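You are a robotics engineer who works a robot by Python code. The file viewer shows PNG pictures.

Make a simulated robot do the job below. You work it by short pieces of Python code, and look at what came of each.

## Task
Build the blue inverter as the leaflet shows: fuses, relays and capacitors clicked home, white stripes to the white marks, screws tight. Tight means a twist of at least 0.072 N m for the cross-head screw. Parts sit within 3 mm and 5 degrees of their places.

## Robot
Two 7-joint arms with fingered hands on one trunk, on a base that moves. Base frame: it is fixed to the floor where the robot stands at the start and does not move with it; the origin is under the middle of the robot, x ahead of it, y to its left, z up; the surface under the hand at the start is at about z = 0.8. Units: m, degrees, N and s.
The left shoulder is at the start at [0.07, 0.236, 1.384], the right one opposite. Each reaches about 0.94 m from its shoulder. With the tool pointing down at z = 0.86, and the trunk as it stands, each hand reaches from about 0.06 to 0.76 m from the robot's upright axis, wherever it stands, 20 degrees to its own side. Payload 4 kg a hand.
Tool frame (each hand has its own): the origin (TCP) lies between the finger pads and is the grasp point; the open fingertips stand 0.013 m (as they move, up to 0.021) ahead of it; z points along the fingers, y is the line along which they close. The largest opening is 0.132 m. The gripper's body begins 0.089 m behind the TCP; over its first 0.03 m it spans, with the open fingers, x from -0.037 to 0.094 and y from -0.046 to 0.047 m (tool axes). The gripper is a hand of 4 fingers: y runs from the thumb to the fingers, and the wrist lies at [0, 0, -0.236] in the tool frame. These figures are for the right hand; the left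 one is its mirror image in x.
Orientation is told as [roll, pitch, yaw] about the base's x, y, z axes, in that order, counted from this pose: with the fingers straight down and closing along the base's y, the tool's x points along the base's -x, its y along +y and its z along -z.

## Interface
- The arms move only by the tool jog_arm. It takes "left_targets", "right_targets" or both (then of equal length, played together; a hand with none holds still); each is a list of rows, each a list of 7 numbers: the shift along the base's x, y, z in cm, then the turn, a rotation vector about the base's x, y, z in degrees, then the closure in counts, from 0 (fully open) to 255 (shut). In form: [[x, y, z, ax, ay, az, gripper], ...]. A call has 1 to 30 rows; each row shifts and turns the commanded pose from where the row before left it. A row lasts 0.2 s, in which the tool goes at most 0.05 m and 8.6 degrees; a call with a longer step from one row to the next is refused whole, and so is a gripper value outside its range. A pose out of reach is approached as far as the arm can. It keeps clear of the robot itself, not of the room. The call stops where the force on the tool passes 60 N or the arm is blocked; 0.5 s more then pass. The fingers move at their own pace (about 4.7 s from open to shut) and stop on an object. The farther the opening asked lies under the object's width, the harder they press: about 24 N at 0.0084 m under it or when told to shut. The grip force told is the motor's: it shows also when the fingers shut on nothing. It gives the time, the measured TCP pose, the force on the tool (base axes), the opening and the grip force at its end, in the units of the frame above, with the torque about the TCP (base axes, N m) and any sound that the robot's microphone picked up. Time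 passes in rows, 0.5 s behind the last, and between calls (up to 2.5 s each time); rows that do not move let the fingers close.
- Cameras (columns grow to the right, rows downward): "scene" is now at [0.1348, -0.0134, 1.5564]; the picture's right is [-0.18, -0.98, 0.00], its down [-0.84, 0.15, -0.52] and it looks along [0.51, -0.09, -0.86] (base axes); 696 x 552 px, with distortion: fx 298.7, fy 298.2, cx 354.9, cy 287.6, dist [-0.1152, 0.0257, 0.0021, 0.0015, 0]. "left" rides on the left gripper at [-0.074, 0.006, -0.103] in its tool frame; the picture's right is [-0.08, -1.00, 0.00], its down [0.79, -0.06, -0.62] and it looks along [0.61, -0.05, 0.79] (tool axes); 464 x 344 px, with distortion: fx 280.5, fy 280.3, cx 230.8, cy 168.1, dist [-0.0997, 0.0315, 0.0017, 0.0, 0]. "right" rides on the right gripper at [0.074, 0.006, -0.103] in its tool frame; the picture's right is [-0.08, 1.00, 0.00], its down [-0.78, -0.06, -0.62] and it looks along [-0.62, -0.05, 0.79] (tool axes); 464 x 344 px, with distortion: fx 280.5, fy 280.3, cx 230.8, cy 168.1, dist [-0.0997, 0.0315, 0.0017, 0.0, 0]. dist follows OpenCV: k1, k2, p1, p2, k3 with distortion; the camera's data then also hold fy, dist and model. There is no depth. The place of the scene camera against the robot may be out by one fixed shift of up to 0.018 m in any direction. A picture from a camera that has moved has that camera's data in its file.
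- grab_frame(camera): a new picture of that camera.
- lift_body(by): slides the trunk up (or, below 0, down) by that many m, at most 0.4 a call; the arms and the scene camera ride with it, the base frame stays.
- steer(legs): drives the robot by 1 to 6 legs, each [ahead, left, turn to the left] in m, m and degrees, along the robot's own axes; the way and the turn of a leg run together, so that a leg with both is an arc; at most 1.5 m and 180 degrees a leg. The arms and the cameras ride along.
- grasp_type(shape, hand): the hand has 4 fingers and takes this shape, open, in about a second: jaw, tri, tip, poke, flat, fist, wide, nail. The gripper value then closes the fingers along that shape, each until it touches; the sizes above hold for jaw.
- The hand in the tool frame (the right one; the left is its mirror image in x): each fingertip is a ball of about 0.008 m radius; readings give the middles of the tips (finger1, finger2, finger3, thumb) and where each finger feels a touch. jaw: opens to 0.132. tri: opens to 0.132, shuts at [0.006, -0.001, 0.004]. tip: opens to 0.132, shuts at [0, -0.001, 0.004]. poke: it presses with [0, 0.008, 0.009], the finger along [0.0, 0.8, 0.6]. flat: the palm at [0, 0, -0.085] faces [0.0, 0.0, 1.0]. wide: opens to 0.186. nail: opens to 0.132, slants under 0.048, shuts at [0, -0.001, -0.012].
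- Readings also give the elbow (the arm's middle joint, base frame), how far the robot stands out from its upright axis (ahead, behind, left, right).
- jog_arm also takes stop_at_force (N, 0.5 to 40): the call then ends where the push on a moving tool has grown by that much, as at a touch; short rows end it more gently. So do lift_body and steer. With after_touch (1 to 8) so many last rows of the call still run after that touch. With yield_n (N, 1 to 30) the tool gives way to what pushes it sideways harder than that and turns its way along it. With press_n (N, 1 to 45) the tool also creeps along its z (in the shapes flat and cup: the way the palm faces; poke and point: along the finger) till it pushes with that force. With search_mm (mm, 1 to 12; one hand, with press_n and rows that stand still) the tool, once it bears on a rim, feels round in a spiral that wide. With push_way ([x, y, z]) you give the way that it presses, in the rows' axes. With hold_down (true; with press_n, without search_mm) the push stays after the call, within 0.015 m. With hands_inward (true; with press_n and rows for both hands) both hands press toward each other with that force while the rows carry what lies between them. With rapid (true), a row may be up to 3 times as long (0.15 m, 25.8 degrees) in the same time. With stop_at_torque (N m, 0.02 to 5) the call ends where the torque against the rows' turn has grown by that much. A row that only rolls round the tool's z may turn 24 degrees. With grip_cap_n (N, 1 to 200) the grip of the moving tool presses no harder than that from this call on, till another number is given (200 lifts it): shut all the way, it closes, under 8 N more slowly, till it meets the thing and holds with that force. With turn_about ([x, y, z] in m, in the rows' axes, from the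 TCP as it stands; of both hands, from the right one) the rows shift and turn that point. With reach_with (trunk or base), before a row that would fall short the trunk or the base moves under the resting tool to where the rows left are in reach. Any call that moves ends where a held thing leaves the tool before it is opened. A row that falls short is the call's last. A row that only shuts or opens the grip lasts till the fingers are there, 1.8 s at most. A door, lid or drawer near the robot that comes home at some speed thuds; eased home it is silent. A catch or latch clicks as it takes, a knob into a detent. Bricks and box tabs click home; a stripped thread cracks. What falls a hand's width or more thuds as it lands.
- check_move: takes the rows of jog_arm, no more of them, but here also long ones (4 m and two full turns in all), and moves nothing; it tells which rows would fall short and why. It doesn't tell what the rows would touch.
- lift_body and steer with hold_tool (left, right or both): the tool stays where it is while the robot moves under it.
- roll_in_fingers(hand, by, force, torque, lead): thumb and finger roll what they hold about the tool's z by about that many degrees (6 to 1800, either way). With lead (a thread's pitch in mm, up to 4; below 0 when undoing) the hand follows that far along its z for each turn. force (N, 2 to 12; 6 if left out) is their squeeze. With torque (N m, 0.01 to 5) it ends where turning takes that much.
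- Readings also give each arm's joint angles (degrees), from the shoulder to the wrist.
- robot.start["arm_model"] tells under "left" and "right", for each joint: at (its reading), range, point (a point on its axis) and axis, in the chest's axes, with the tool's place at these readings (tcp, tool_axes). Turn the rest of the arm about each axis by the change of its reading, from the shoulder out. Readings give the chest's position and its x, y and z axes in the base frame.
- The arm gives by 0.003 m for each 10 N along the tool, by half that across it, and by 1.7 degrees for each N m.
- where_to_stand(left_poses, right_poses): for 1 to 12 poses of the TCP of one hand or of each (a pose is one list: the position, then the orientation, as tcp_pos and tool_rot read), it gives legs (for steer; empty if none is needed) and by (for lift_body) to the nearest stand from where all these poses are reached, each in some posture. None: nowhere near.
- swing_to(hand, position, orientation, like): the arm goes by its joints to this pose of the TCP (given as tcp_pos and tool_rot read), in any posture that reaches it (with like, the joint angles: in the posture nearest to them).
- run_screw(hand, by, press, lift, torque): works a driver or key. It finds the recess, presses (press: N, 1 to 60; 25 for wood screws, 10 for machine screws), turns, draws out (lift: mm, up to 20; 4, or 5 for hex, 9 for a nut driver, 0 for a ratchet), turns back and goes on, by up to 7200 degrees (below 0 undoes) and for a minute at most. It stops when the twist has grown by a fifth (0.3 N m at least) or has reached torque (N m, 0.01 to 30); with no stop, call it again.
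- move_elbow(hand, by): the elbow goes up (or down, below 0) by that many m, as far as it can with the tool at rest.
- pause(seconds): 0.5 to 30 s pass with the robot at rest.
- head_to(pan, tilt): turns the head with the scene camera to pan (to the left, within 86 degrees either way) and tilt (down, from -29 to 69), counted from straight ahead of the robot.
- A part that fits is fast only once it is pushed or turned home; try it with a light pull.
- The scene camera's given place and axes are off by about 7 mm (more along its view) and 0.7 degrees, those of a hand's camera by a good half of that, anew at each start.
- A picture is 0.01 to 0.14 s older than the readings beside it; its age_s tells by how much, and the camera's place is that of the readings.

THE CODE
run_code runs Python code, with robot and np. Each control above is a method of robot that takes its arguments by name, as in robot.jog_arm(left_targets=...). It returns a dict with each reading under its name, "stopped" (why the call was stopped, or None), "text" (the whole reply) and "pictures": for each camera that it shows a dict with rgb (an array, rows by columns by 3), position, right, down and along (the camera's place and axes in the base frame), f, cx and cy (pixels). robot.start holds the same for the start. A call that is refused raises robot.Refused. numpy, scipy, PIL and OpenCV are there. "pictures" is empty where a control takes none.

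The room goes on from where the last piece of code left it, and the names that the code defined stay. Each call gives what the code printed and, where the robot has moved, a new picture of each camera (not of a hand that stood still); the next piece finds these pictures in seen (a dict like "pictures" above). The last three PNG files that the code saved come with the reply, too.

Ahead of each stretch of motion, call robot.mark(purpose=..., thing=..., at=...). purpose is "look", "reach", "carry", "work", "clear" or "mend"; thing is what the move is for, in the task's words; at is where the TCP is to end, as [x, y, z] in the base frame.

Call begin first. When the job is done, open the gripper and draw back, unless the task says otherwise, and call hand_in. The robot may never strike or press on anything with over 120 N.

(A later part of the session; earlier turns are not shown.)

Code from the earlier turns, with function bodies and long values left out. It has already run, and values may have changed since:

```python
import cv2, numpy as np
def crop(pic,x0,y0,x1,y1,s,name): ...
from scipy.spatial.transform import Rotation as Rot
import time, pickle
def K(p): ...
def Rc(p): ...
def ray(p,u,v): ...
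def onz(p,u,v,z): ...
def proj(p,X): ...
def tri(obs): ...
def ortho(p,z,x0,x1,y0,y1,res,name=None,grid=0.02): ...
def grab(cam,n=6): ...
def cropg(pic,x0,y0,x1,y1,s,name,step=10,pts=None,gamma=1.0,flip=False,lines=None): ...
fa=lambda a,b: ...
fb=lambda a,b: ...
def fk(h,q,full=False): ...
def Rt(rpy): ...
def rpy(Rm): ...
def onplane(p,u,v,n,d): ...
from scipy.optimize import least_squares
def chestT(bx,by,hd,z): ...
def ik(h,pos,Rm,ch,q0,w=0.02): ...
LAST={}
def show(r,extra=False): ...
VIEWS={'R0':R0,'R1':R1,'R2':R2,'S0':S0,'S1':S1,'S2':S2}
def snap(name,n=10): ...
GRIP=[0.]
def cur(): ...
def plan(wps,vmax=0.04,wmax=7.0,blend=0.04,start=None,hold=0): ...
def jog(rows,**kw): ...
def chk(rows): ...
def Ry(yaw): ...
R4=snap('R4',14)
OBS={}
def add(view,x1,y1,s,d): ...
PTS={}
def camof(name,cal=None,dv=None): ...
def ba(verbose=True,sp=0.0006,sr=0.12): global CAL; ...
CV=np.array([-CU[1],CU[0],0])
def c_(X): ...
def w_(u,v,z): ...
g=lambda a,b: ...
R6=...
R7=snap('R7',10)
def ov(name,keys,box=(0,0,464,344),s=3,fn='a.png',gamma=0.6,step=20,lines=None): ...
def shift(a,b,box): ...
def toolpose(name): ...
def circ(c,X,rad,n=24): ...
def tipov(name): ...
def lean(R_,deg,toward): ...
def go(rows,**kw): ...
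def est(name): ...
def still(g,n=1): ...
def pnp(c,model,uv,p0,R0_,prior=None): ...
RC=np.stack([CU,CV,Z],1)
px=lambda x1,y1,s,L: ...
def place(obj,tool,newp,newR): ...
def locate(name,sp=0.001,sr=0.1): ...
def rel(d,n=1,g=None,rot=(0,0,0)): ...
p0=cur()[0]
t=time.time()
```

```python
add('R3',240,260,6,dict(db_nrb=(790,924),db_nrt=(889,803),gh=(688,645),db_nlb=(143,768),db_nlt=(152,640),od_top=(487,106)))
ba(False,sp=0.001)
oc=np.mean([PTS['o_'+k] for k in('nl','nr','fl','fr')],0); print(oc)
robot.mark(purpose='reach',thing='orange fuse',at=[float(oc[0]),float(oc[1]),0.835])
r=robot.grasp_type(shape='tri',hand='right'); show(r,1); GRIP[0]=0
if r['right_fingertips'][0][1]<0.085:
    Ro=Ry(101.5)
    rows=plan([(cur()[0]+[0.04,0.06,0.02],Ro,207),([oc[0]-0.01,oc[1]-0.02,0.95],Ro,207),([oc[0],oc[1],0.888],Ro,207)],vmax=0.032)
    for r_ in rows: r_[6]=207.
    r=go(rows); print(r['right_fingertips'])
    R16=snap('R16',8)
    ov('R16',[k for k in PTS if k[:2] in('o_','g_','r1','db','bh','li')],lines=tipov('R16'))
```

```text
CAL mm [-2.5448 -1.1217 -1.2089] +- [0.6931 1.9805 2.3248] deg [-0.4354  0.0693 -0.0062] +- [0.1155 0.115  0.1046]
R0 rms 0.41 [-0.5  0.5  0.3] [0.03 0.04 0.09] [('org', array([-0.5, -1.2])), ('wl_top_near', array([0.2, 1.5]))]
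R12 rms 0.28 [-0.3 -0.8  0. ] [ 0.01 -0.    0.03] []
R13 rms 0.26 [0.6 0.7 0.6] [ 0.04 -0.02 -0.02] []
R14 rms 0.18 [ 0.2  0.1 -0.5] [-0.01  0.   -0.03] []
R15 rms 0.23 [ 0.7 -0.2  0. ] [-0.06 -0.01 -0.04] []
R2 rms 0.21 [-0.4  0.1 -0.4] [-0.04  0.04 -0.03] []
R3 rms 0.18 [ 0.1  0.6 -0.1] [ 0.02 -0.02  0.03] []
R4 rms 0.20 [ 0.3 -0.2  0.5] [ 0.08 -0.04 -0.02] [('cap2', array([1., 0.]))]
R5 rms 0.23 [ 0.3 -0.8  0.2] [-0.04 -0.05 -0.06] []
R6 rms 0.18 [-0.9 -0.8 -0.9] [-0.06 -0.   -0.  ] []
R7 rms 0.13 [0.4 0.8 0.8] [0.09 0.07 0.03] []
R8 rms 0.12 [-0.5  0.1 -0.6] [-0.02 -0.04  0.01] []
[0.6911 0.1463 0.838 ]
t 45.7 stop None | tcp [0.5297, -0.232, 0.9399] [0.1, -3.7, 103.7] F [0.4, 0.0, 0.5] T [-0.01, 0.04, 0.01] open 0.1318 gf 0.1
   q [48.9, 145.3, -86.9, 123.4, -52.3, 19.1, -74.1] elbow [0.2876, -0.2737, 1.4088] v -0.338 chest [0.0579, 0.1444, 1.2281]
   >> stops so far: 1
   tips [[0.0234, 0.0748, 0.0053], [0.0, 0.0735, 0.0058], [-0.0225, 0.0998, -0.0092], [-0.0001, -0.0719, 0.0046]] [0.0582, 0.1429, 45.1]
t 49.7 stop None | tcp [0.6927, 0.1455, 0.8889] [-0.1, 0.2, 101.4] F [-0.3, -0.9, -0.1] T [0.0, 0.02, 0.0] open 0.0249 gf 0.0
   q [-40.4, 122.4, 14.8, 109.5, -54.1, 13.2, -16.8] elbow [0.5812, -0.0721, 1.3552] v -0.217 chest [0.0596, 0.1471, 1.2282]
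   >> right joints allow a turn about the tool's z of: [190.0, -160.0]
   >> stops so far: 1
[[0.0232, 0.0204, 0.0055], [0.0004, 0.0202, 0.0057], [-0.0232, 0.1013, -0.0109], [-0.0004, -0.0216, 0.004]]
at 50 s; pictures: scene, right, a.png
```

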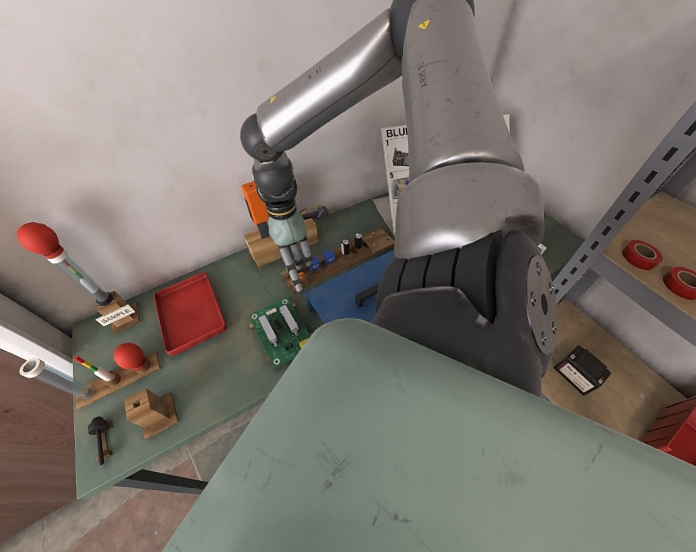

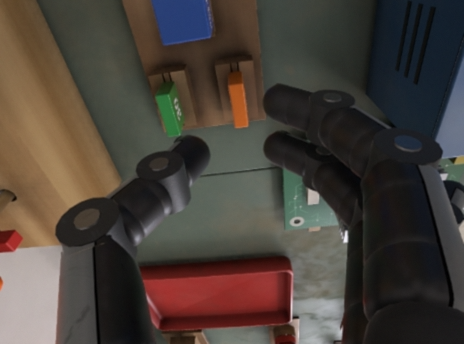

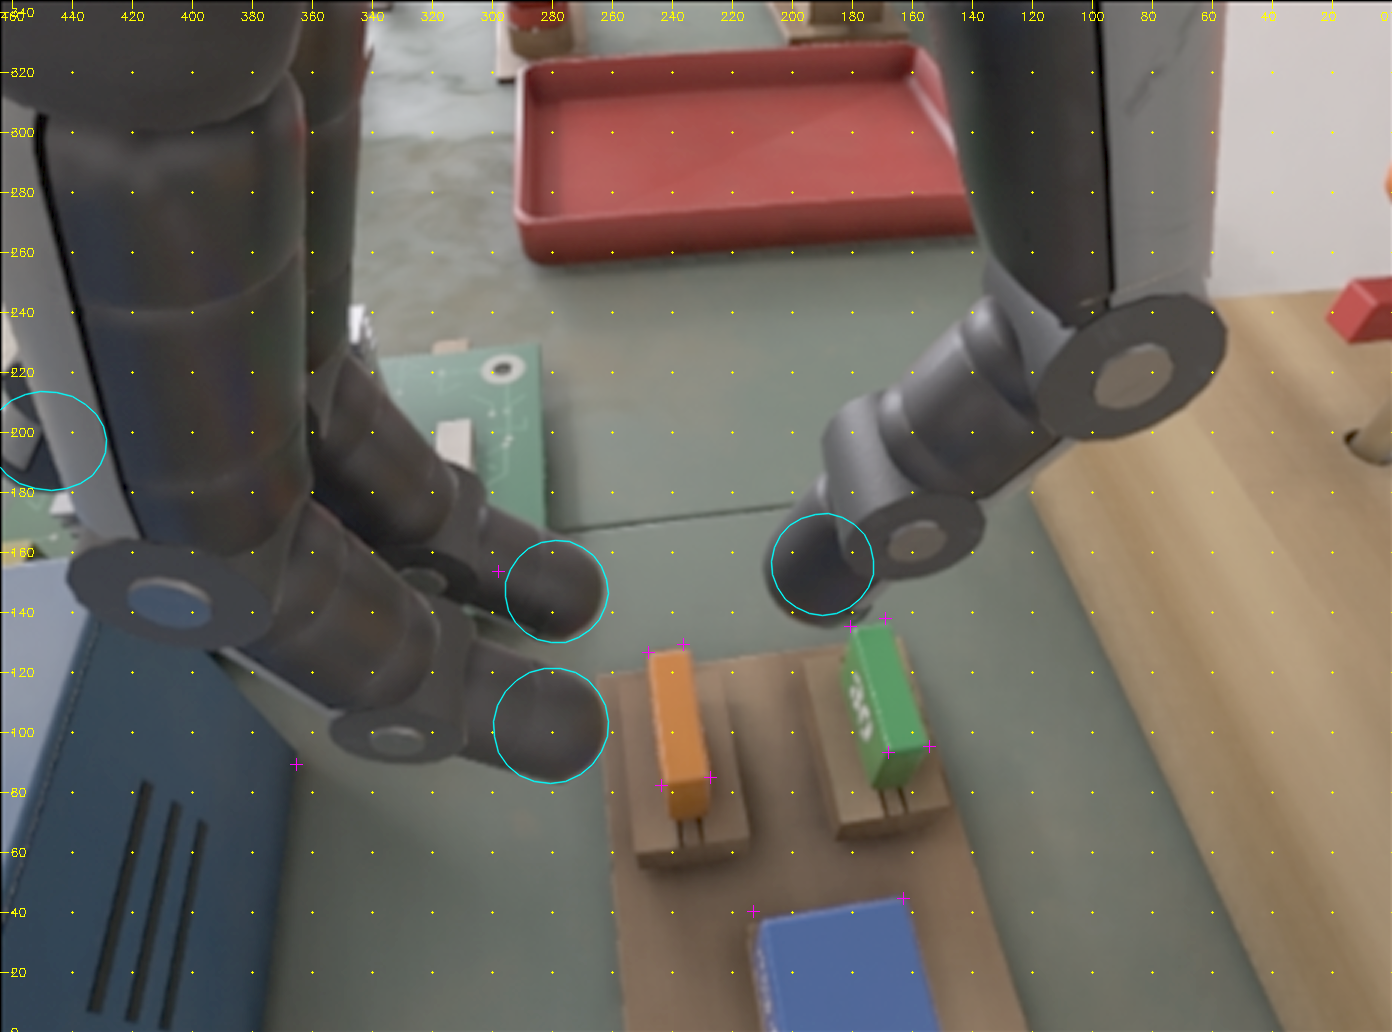

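```python
cropg(R16,140,20,280,150,9,'a.png',10,gamma=0.6,flip=True)
cropg(R16,340,50,464,200,7,'b.png',10,gamma=0.6,flip=True)
```

```text
at 50 s; pictures: a.png, b.png
```

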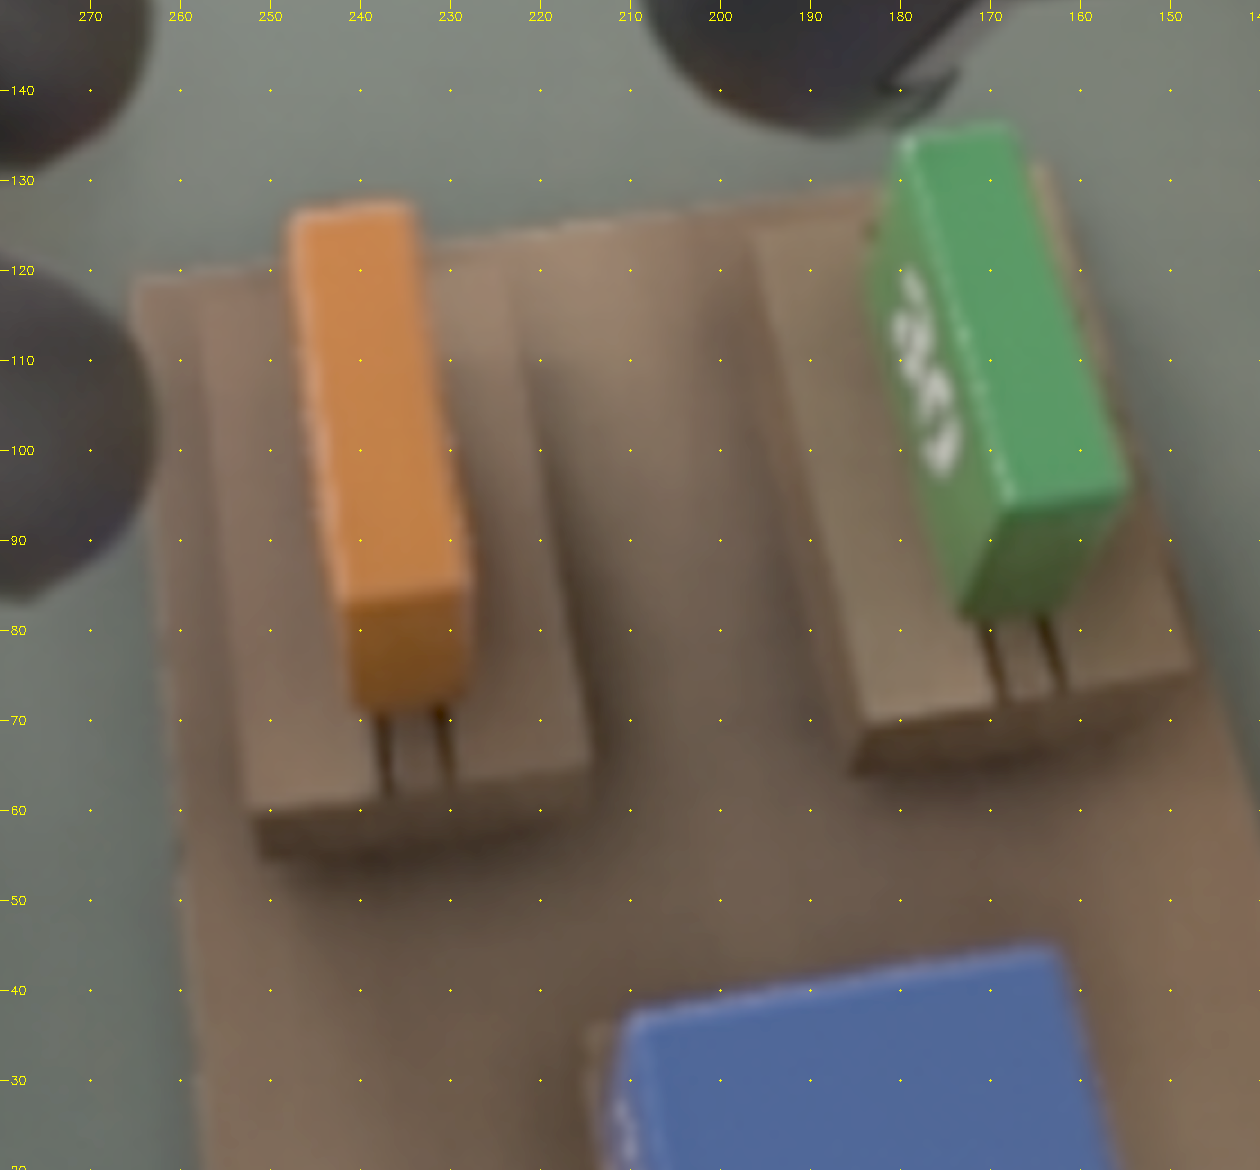

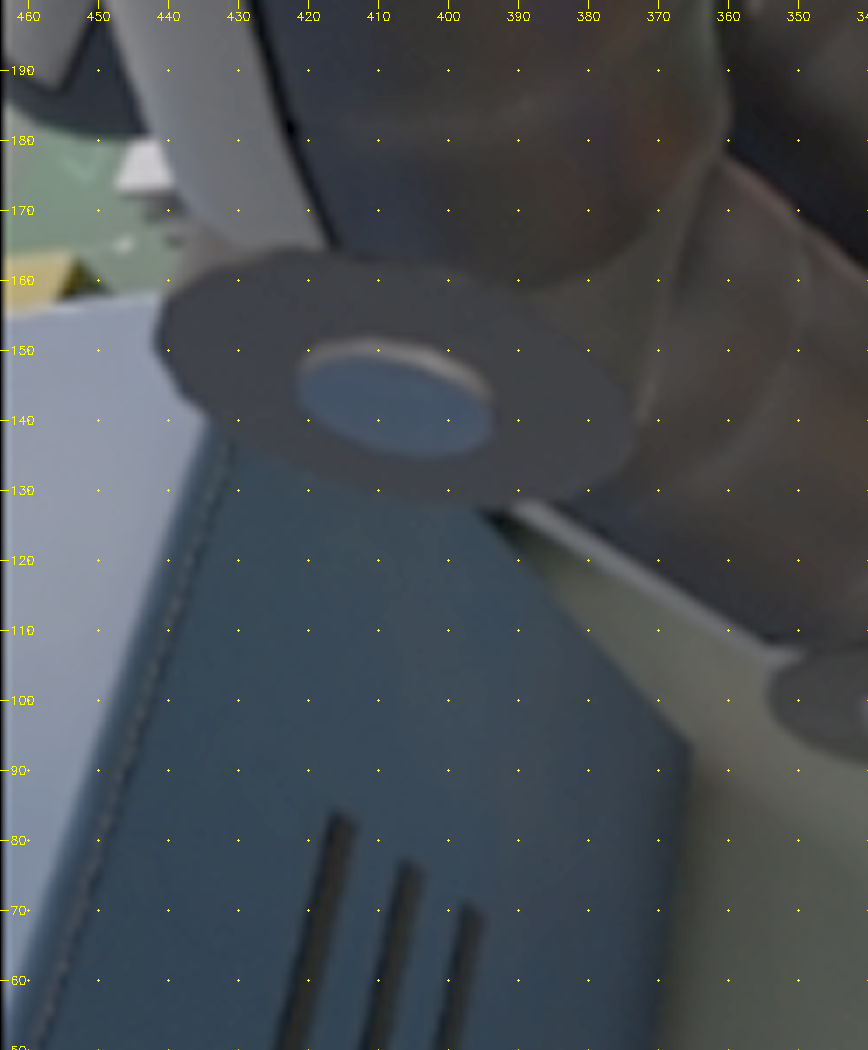

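```python
add('R16',280,150,9,dict(o_nl=(287,212),o_fl=(412,199),o_fr=(471,583),o_nr=(334,600),g_nl=(898,133),g_fl=(1013,119),g_fr=(1133,486),g_nr=(1004,503),r1_nl=(621,1014),r1_fl=(1058,941)))
add('R16',464,200,7,dict(lid_flb=(693,746)))
import io,contextlib
def baq(keys=()):
    b=io.StringIO()
    with contextlib.redirect_stdout(b): ba(False,sp=0.001)
    L=b.getvalue().split('\n'); print(L[0]); 
    for l in L[1:]:
        if l and (not l.endswith('[]')) and not l.startswith(('R0 ','R4 ')): print(l)
    for k in PTS:
        if k.startswith(tuple(keys)): print(k,PTS[k],c_(PTS[k]))
baq(['o_','g_','lid_flb','r1'])
T=toolpose('R16'); print(T[0],rpy(T[1]))
c=camof('R16'); print('lid top left edge',c_(onz(c,*px(464,200,7,[(80,305)])[0],0.883)))
print('body bottom',c_(onplane(c,*px(280,150,9,[(410,708)])[0],CV,PTS['o_nr']@CV)))
oc=np.mean([PTS['o_'+k] for k in('nl','nr','fl','fr')],0)
print(c_(oc),c_(oc+Ry(101.5)@R16['tips'][2]))
```

```text
CAL mm [-2.404  -1.0401 -1.1315] +- [0.6758 1.9451 2.3233] deg [-0.396   0.0536 -0.0044] +- [0.1069 0.1115 0.1   ]
g_fl [0.7337 0.1729 0.8379] [ 0.7532 -0.0294  0.8379]
g_fr [0.7416 0.1453 0.8373] [ 0.7535 -0.0582  0.8373]
g_nl [0.7256 0.1708 0.8378] [ 0.7448 -0.0293  0.8378]
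g_nr [0.7332 0.1437 0.8364] [ 0.7449 -0.0575  0.8364]
lid_flb [0.5967 0.1405 0.8013] [ 0.6125 -0.0241  0.8013]
o_fl [0.6913 0.1616 0.8374] [ 0.7094 -0.029   0.8374]
o_fr [0.6991 0.1339 0.8372] [ 0.7094 -0.0578  0.8372]
o_nl [0.683  0.1594 0.8376] [ 0.7008 -0.029   0.8376]
o_nr [0.6902 0.1318 0.8366] [ 0.7004 -0.0574  0.8366]
r1_fl [0.7355 0.1145 0.8406] [ 0.7393 -0.0862  0.8406]
r1_fr [0.7429 0.0894 0.8399] [ 0.7398 -0.1124  0.8399]
r1_nl [0.7107 0.1082 0.8394] [ 0.7137 -0.0857  0.8394]
r1_nr [0.7186 0.0827 0.8397] [ 0.7145 -0.1123  0.8397]
[0.6933 0.1469 0.8897] [ -0.0482   0.2586 101.3522]
lid top left edge [ 0.5984 -0.0238  0.883 ]
body bottom [ 0.7051 -0.0574  0.814 ]
[ 0.705  -0.0433  0.8372] [ 0.6056 -0.0131  0.8481]
at 50 s; pictures: none, as the robot has not moved
```

```python
tg=np.array([oc[0],oc[1],0.8338])+0.0003*CV
r=go(plan([(tg+[0,0,0.03],Ry(101.3),207),(tg,Ry(101.3),207)],vmax=0.016,start=T))
R17=snap('R17',6)
ov('R17',[k for k in PTS if k[:2] in('o_','g_','r1')],(130,60,330,210),6,'a.png',step=10)
if not r['stopped'] and 'right_touch' not in r:
    r=jog(still(255),grip_cap_n=16); print(r['right_fingertips'])
    R18=snap('R18',8)
    ov('R18',[],(130,60,330,210),6,'b.png',step=10)
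```

```text
t 51.4 stop None | tcp [0.6898, 0.1459, 0.8334] [-0.2, -0.1, 101.4] F [-0.5, 0.4, 0.2] T [0.02, 0.01, 0.02] open 0.0249 gf 0.1
   q [-50.5, 123.1, 16.0, 107.1, -47.0, 8.8, -16.4] elbow [0.598, -0.0537, 1.3314] v -0.204 chest [0.0597, 0.1472, 1.2282]
   >> right joints allow a turn about the tool's z of: [190.0, -170.0]
   >> stops so far: 1
t 53.3 stop None | tcp [0.6893, 0.1461, 0.8329] [-0.1, -0.2, 101.4] F [-0.8, -0.1, 0.3] T [-0.02, 0.0, 0.02] open 0.0027 gf 16.2
   q [-50.6, 123.1, 16.1, 107.1, -46.9, 8.8, -16.3] elbow [0.598, -0.0537, 1.3314] v -0.204 chest [0.0596, 0.1472, 1.2282]
   >> right_mean force: [-0.15, 0.08, 0.22]
   >> right_touch: [[0.0166, 0.0045, -0.0014], [-0.0001, 0.0077, 0.0054], -, [0.0005, -0.0018, 0.0033]]
   >> right joints allow a turn about the tool's z of: [190.0, -170.0]
   >> stops so far: 1
[[0.0237, -0.0012, 0.0007], [0.0002, 0.0122, 0.0062], [-0.0229, 0.0905, -0.0019], [-0.0001, -0.0089, 0.0018]]
at 53 s; pictures: scene, right, a.png, b.png
```

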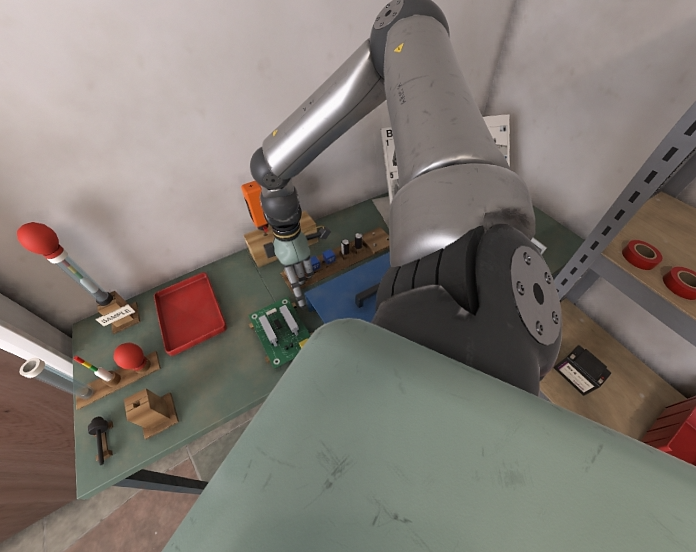

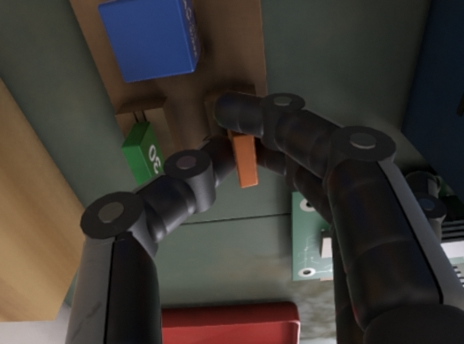

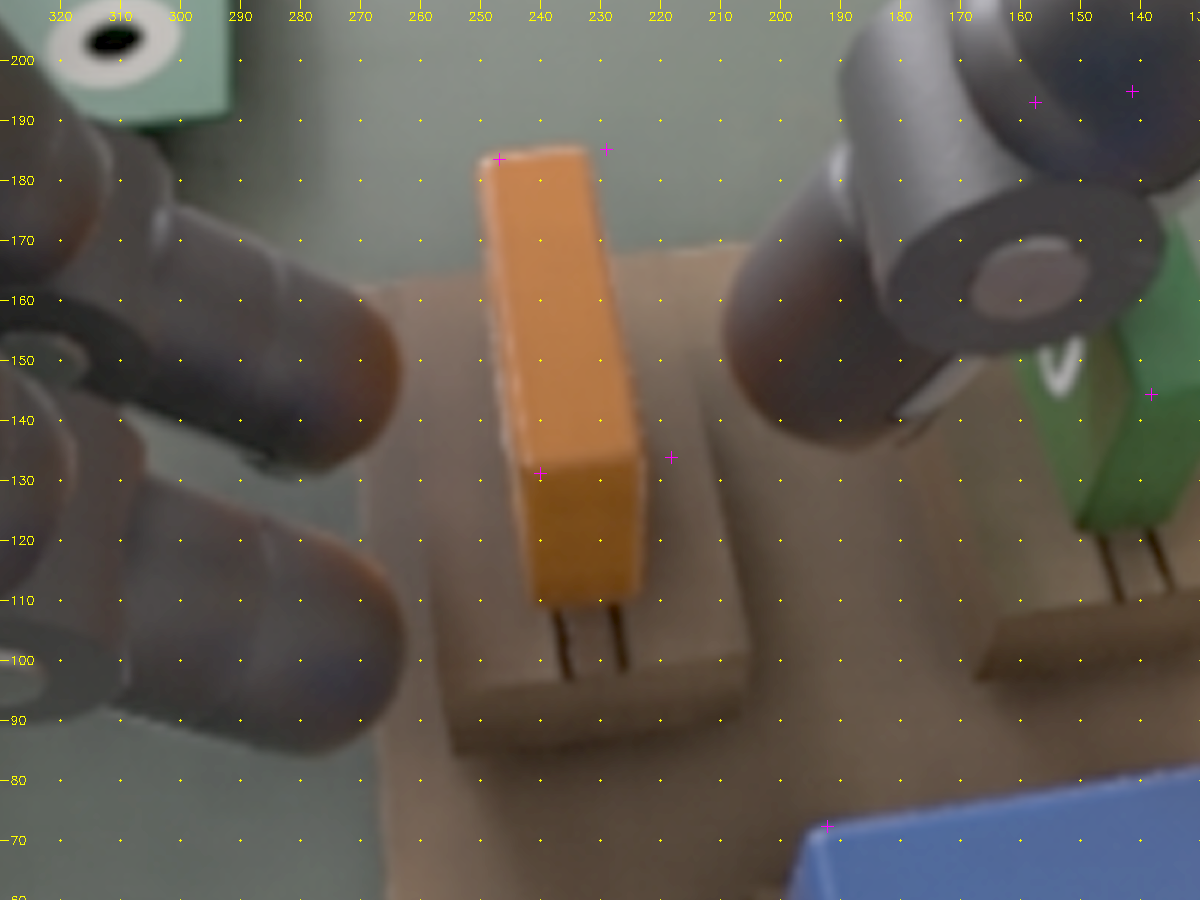

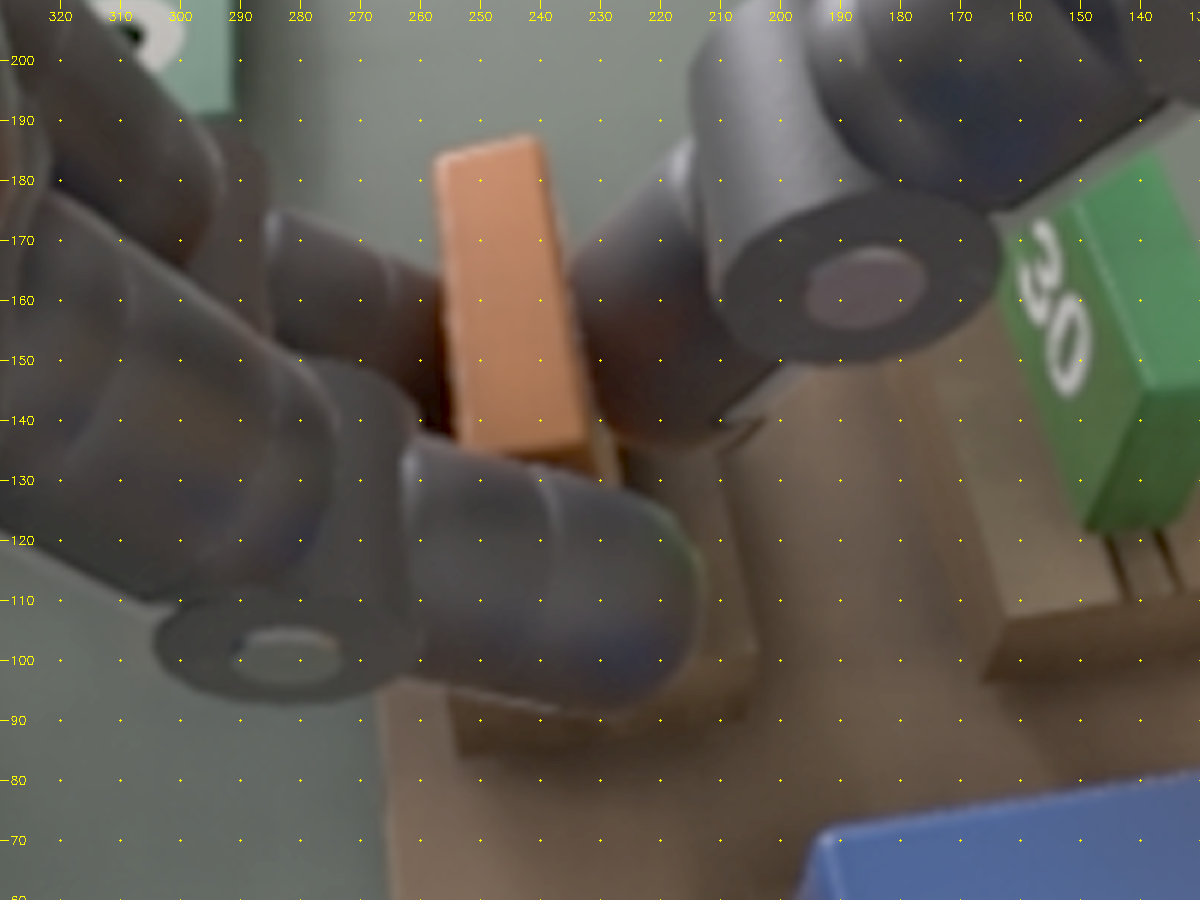

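```python
sock_o=np.mean([PTS['org_'+k] for k in('ln','lf','rn','rf')],0)
robot.mark(purpose='carry',thing='orange fuse',at=[float(sock_o[0]),float(sock_o[1]),0.846])
p0=cur()[0]
r=go(rel([0,0,0.004])+rel([0,0,0.016],2)+rel([0,0,0.045],3))
print(r['right_fingertips'])
R19=snap('R19',10); VIEWS['S19']=S19=grab('scene',6)
ov('R19',[],(190,80,290,200),10,'a.png',step=10)
cropg(S19,265,210,325,280,14,'b.png',10,gamma=0.7)
```

```text
t 55.4 stop None | tcp [0.6902, 0.1467, 0.899] [-0.1, -0.1, 101.4] F [0.3, 0.2, -0.1] T [0.04, -0.01, -0.05] open 0.0017 gf 15.8
   q [-38.4, 122.5, 14.2, 110.4, -54.5, 13.7, -16.4] elbow [0.578, -0.0763, 1.3604] v -0.220 chest [0.0596, 0.1471, 1.2282]
   >> right_touch: [[0.0157, 0.0052, 0.0003], [0.0001, 0.0068, 0.005], -, [-0.0003, -0.0024, 0.0034]]
   >> right joints allow a turn about the tool's z of: [190.0, -160.0]
   >> stops so far: 1
[[0.0232, 0.001, 0.0028], [0.0002, 0.0122, 0.0062], [-0.0238, 0.0784, 0.0043], [-0.0001, -0.0089, 0.0018]]
at 55 s; pictures: scene, right, a.png, b.png
```

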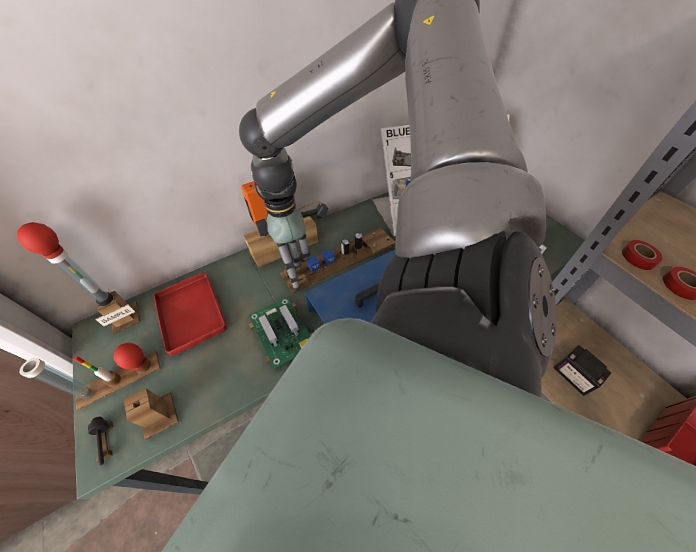

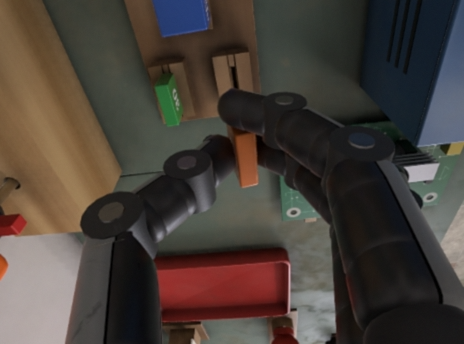

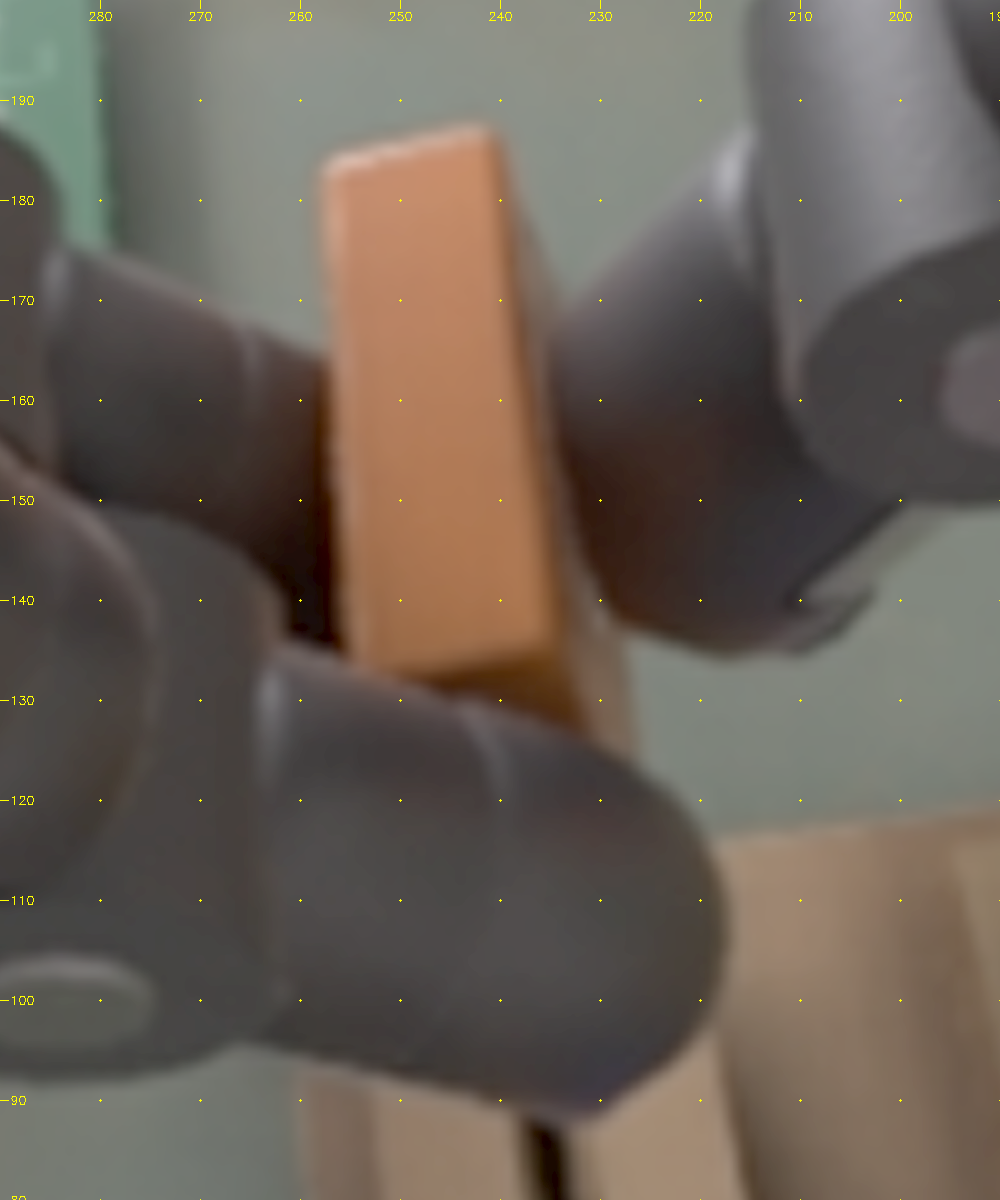

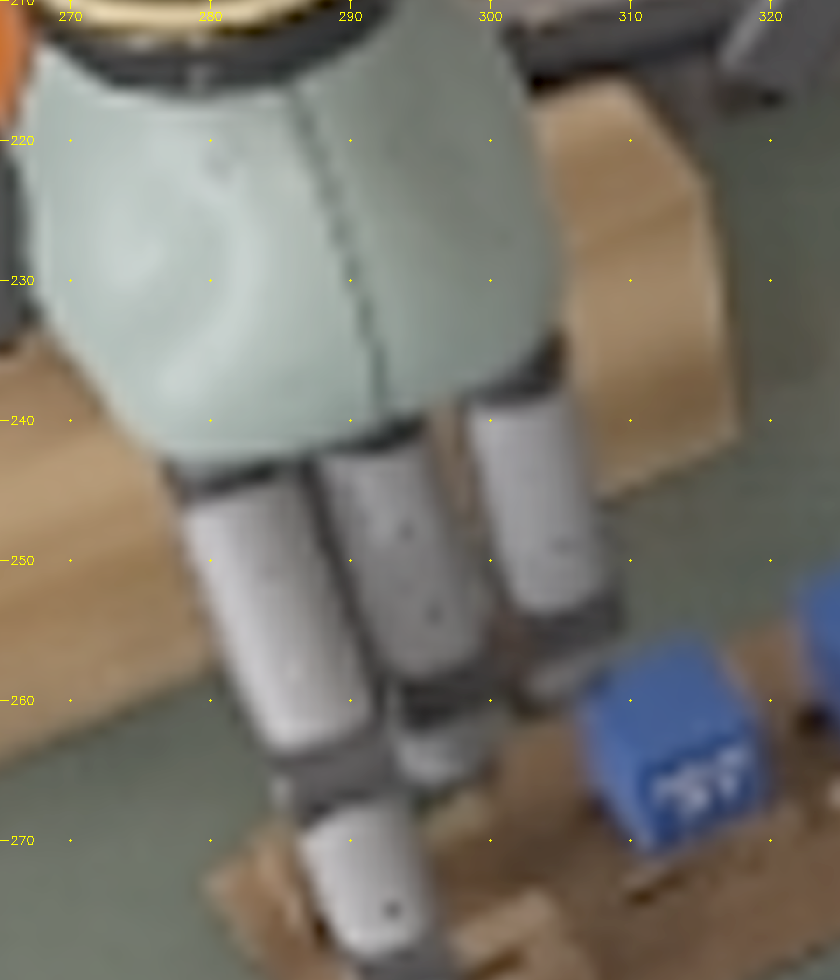

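```python
add('R17',330,210,6,dict(o_nl=(477,157),o_fl=(587,145),o_fr=(643,454),o_nr=(520,466),r1_nl=(806,829),bh_fr=(113,41),g_nr=(1140,392),o_bnr=(535,609),o_bfr=(637,601)))
add('R16',280,150,9,dict(o_bnr=(354,714),o_bfr=(468,702)))
baq(['o_'])
def fit(c,pts,lines,p0,R0_,prior=None,sig=0.4):
    """pts: [(model,uv)], lines: [(A,B,uv)] point uv on the projected line AB"""
    def f(x):
        R_=Rot.from_rotvec(x[3:6]).as_matrix()@R0_; W=lambda m:x[:3]+R_@np.array(m,float); e=[]
        for m,uv in pts: e+=list(proj(c,W(m))[0]-uv)
        for A,B,uv in lines:
            n=np.cross(W(A)-c['position'],W(B)-c['position']); e.append(280*n@RAYS[tuple(uv)]/np.linalg.norm(n))
        e=np.array(e)/sig
        return e if prior is None else np.r_[e,prior(x[:3],R_)]
    RAYS={tuple(uv):ray(c,*uv) for A,B,uv in lines}
    s=least_squares(f,np.r_[p0,0,0,0],x_scale=0.001); sd=np.sqrt(np.diag(np.linalg.pinv(s.jac.T@s.jac)))
    print('fit res',np.round(s.fun*sig,1),'sd mm',np.round(sd[:3]*1e3,1),'deg',np.round(np.degrees(sd[3:]),1))
    return s.x[:3],Rot.from_rotvec(s.x[3:]).as_matrix()@R0_
def box(p,R_,a,b,h,z0=0):
    W=lambda m:p+R_@np.array(m,float); q=[(-a,-b),(a,-b),(a,b),(-a,b),(-a,-b)]
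    return [[W((x,y,z)) for x,y in q] for z in (z0,h)]+[[W((x,y,z0)),W((x,y,h))] for x,y in q[:4]]
ang=lambda R_:np.round(np.degrees(Rot.from_matrix(RC.T@R_).as_rotvec()),2)
fa_,fb_,fh=0.0044,0.0141,0.0235
P1=lambda a,b:px(290,200,10,[(a,b)])[0]
T=toolpose('R19'); c=camof('R19')
T17=toolpose('R17'); oc=np.mean([PTS['o_'+k] for k in('nl','nr','fl','fr')],0); gp=T17[1].T@(oc-[0,0,0.009]-T17[0]); print('grip point in tool before',gp)
pr=lambda p,R_:((T[1].T@(p+R_@[0,0,fh-0.009]-T[0])-gp)/[0.0005,0.01,0.0007])
O=fit(c,[((-fa_,fb_,fh),P1(320,160)),((fa_,fb_,fh),P1(498,120)),((fa_,-fb_,fh),P1(552,648))],
 [((-fa_,fb_,fh),(-fa_,-fb_,fh),P1(336,600)),((fa_,fb_,0),(fa_,-fb_,0),P1(636,745)),((fa_,fb_,0),(fa_,-fb_,0),P1(628,660)),((fa_,fb_,0),(fa_,fb_,fh),P1(555,300)),((fa_,-fb_,0),(fa_,-fb_,fh),P1(585,728)),((-fa_,-fb_,fh),(fa_,-fb_,fh),P1(410,677))],T[0]-[0,0,0.02],RC,pr)
print(T[1].T@(O[0]-T[0]),ang(O[1]))
ov('R19',[],(190,80,290,200),10,'a.png',step=10,lines=box(*O,fa_,fb_,fh))
```

```text
CAL mm [-2.6305 -0.9949 -1.1236] +- [0.6627 1.9268 2.323 ] deg [-0.4068  0.0988 -0.0253] +- [0.1011 0.1083 0.0983]
o_fl [0.6911 0.1615 0.8378] [ 0.7091 -0.0291  0.8378]
o_fr [0.6986 0.1338 0.8374] [ 0.7089 -0.0578  0.8374]
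o_nl [0.6827 0.1592 0.8378] [ 0.7004 -0.029   0.8378]
o_nr [0.6901 0.1318 0.8372] [ 0.7002 -0.0575  0.8372]
o_bfr [0.6986 0.1331 0.8169] [ 0.7087 -0.0585  0.8169]
o_bnr [0.6909 0.1308 0.8181] [ 0.7007 -0.0586  0.8181]
grip point in tool before [0.0011 0.0007 0.0049]
fit res [ 0.4 -0.1 -0.  -0.4  0.1 -0.1  0.2 -0.  -0.2 -0.5 -0.1  0.2 -0.3  0.1 -0.5] sd mm [0.2 0.5 0.4] deg [0.7 0.4 0.3]
[0.0001 0.0006 0.0182] [  1.93 -11.46  -3.3 ]
at 55 s; pictures: a.png
```

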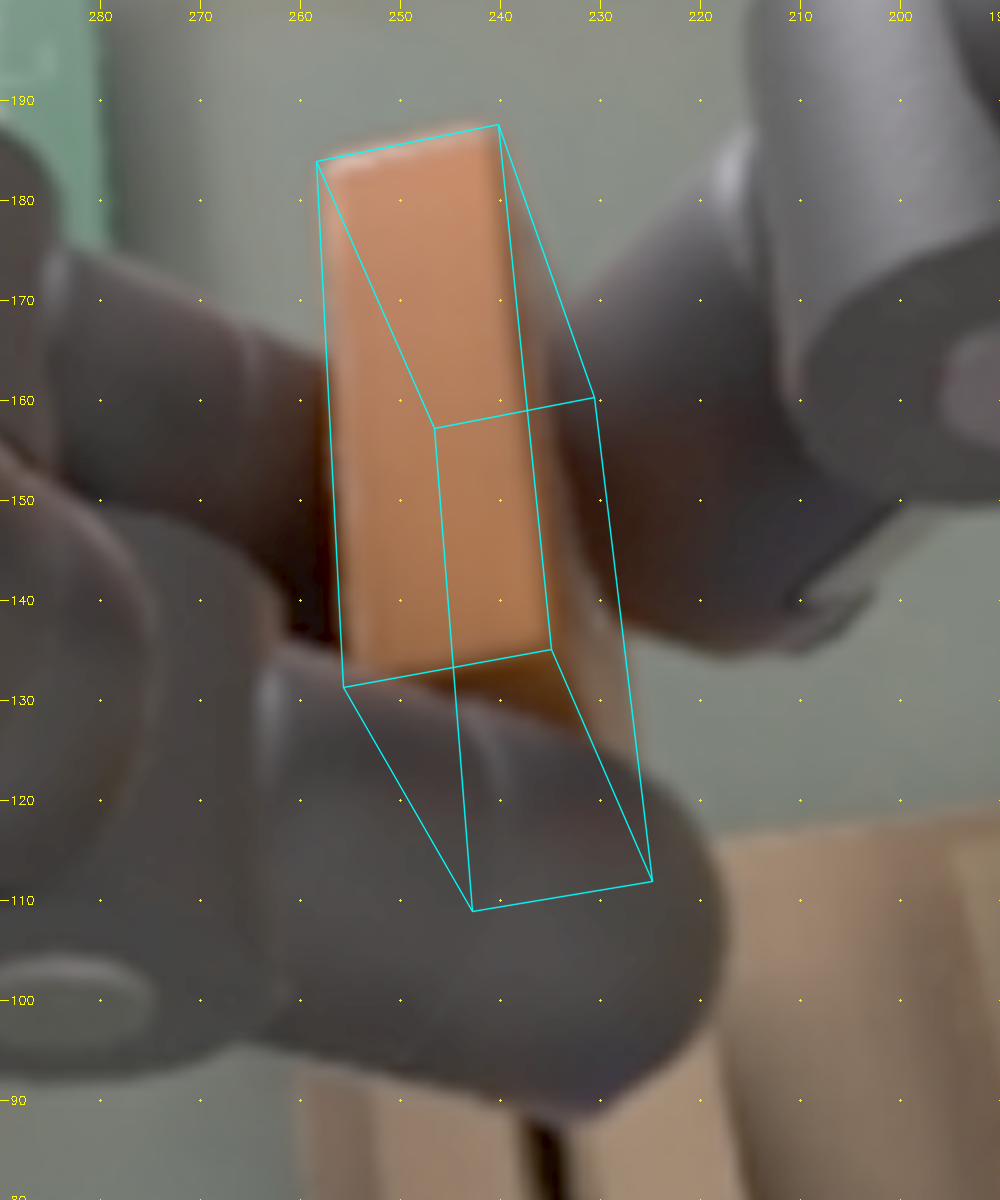

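```python
O=(O[0]+O[1]@[0,0,0.0015],O[1]); fh=0.022
def inhand(O,T): return (T[1].T@(O[0]-T[0]),T[1].T@O[1])
def objat(T,H): return (T[0]+T[1]@H[0],T[1]@H[1])
def toolfor(H,p,R_): Rr=R_@H[1].T; return np.array(p)-Rr@H[0],Rr
H=inhand(O,T)
sock_o=np.mean([PTS['org_'+k] for k in('ln','lf','rn','rf')],0); print(c_(sock_o))
b=toolfor(H,sock_o+[0,0,0.032],RC); print(b[0],rpy(b[1]))
st=est('R19')
rows=plan([(st[0]+[0,-0.01,0.06],None,255),(b[0]*[1,1,0]+[0,0,0.965],b[1],255),(*b,255)],vmax=0.035,blend=0.03,start=st)
r=go(rows)
R20=snap('R20',10); print(r['right_fingertips'])
ov('R20',[k for k in PTS if k[:3] in('org','grn','rel')],(160,10,340,200),6,'a.png',step=10,lines=box(*objat(toolpose('R20'),H),fa_,fb_,fh))
```

```text
[ 0.4597 -0.3883  0.8261]
[ 0.5506 -0.2495  0.8744] [ 11.2276   2.3069 104.7546]
t 59.6 stop None | tcp [0.5499, -0.2511, 0.8752] [11.4, 2.4, 104.6] F [-0.9, 0.0, 0.1] T [-0.02, 0.02, 0.0] open 0.0023 gf 16.0
   q [30.0, 128.4, -84.4, 114.3, -47.2, 15.7, -67.5] elbow [0.4122, -0.2473, 1.3975] v -0.344 chest [0.0582, 0.1444, 1.2287]
   >> right_touch: [[0.016, 0.0052, 0.0014], [-0.0002, 0.0069, 0.0047], -, [-0.0001, -0.0024, 0.0035]]
   >> right joints allow a turn about the tool's z of: [250.0, -110.0]
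   >> stops so far: 1
[[0.0228, 0.0019, 0.0044], [0.0002, 0.0122, 0.0062], [-0.0238, 0.0784, 0.0043], [-0.0001, -0.0089, 0.0018]]
at 60 s; pictures: scene, right, a.png
```

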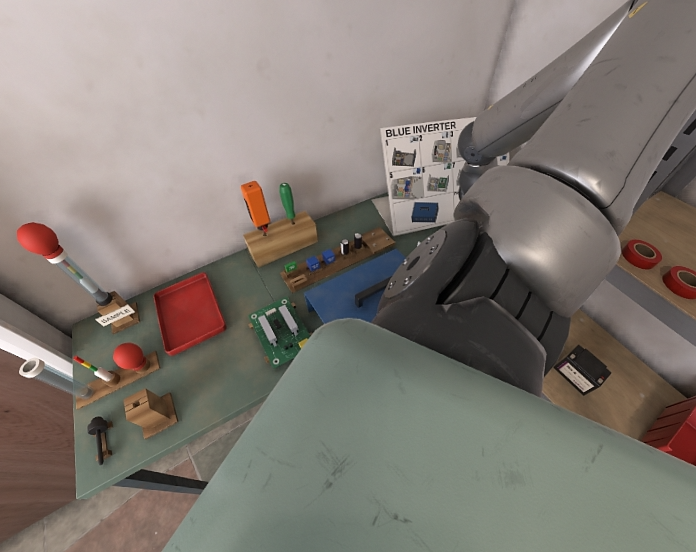

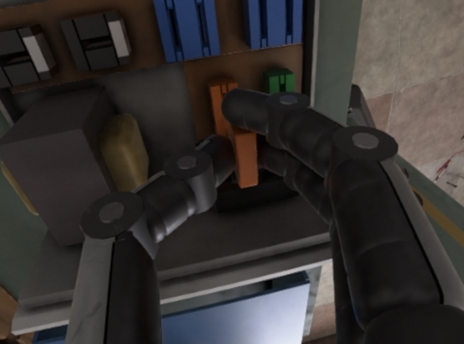

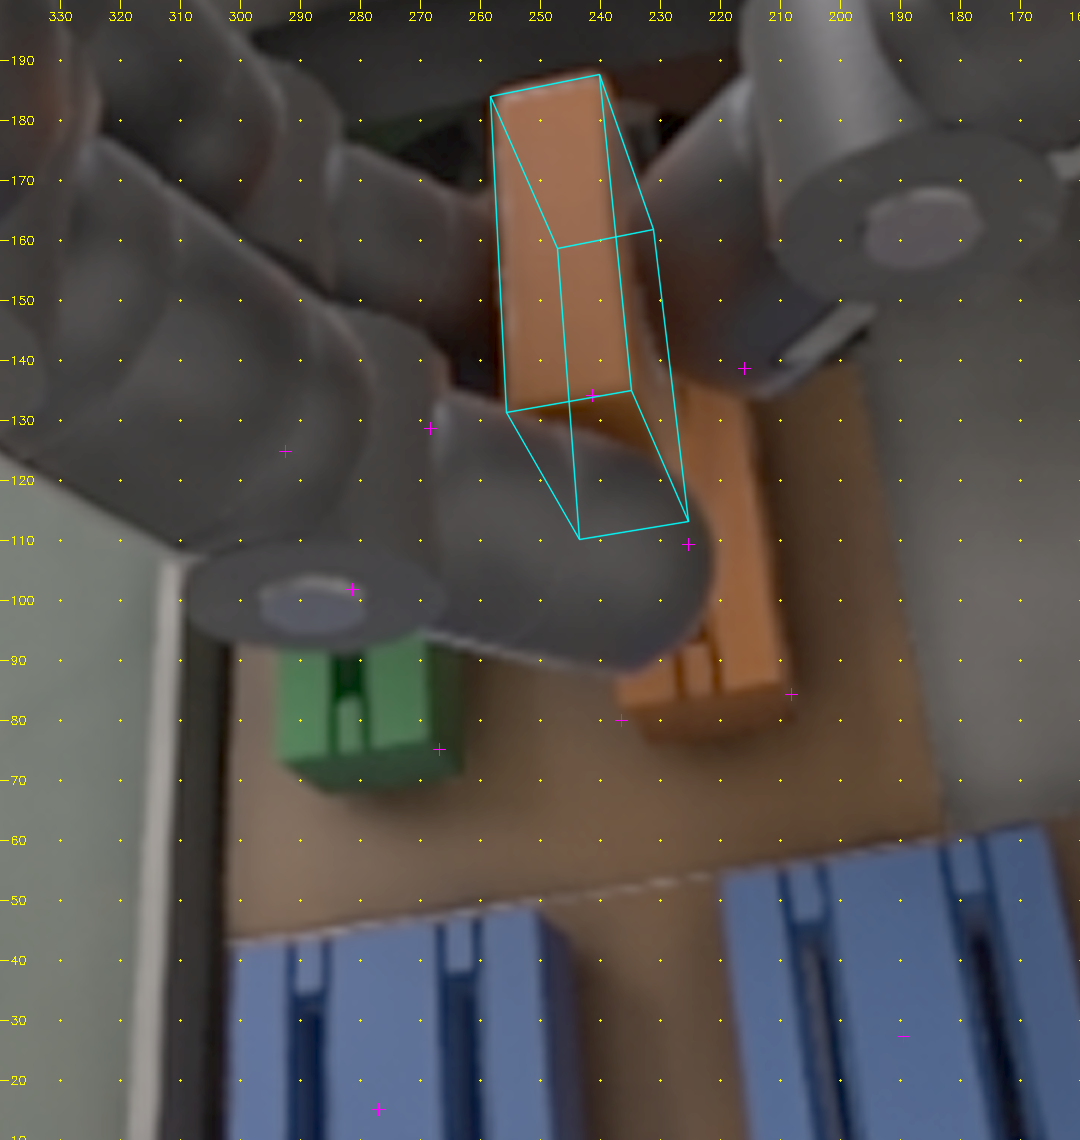

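```python
cropg(R20,0,0,160,130,8,'a.png',10,gamma=0.55,flip=True)
cropg(R4,150,35,275,205,7,'b.png',10,gamma=0.55,flip=True)
```

```text
at 60 s; pictures: a.png, b.png
```

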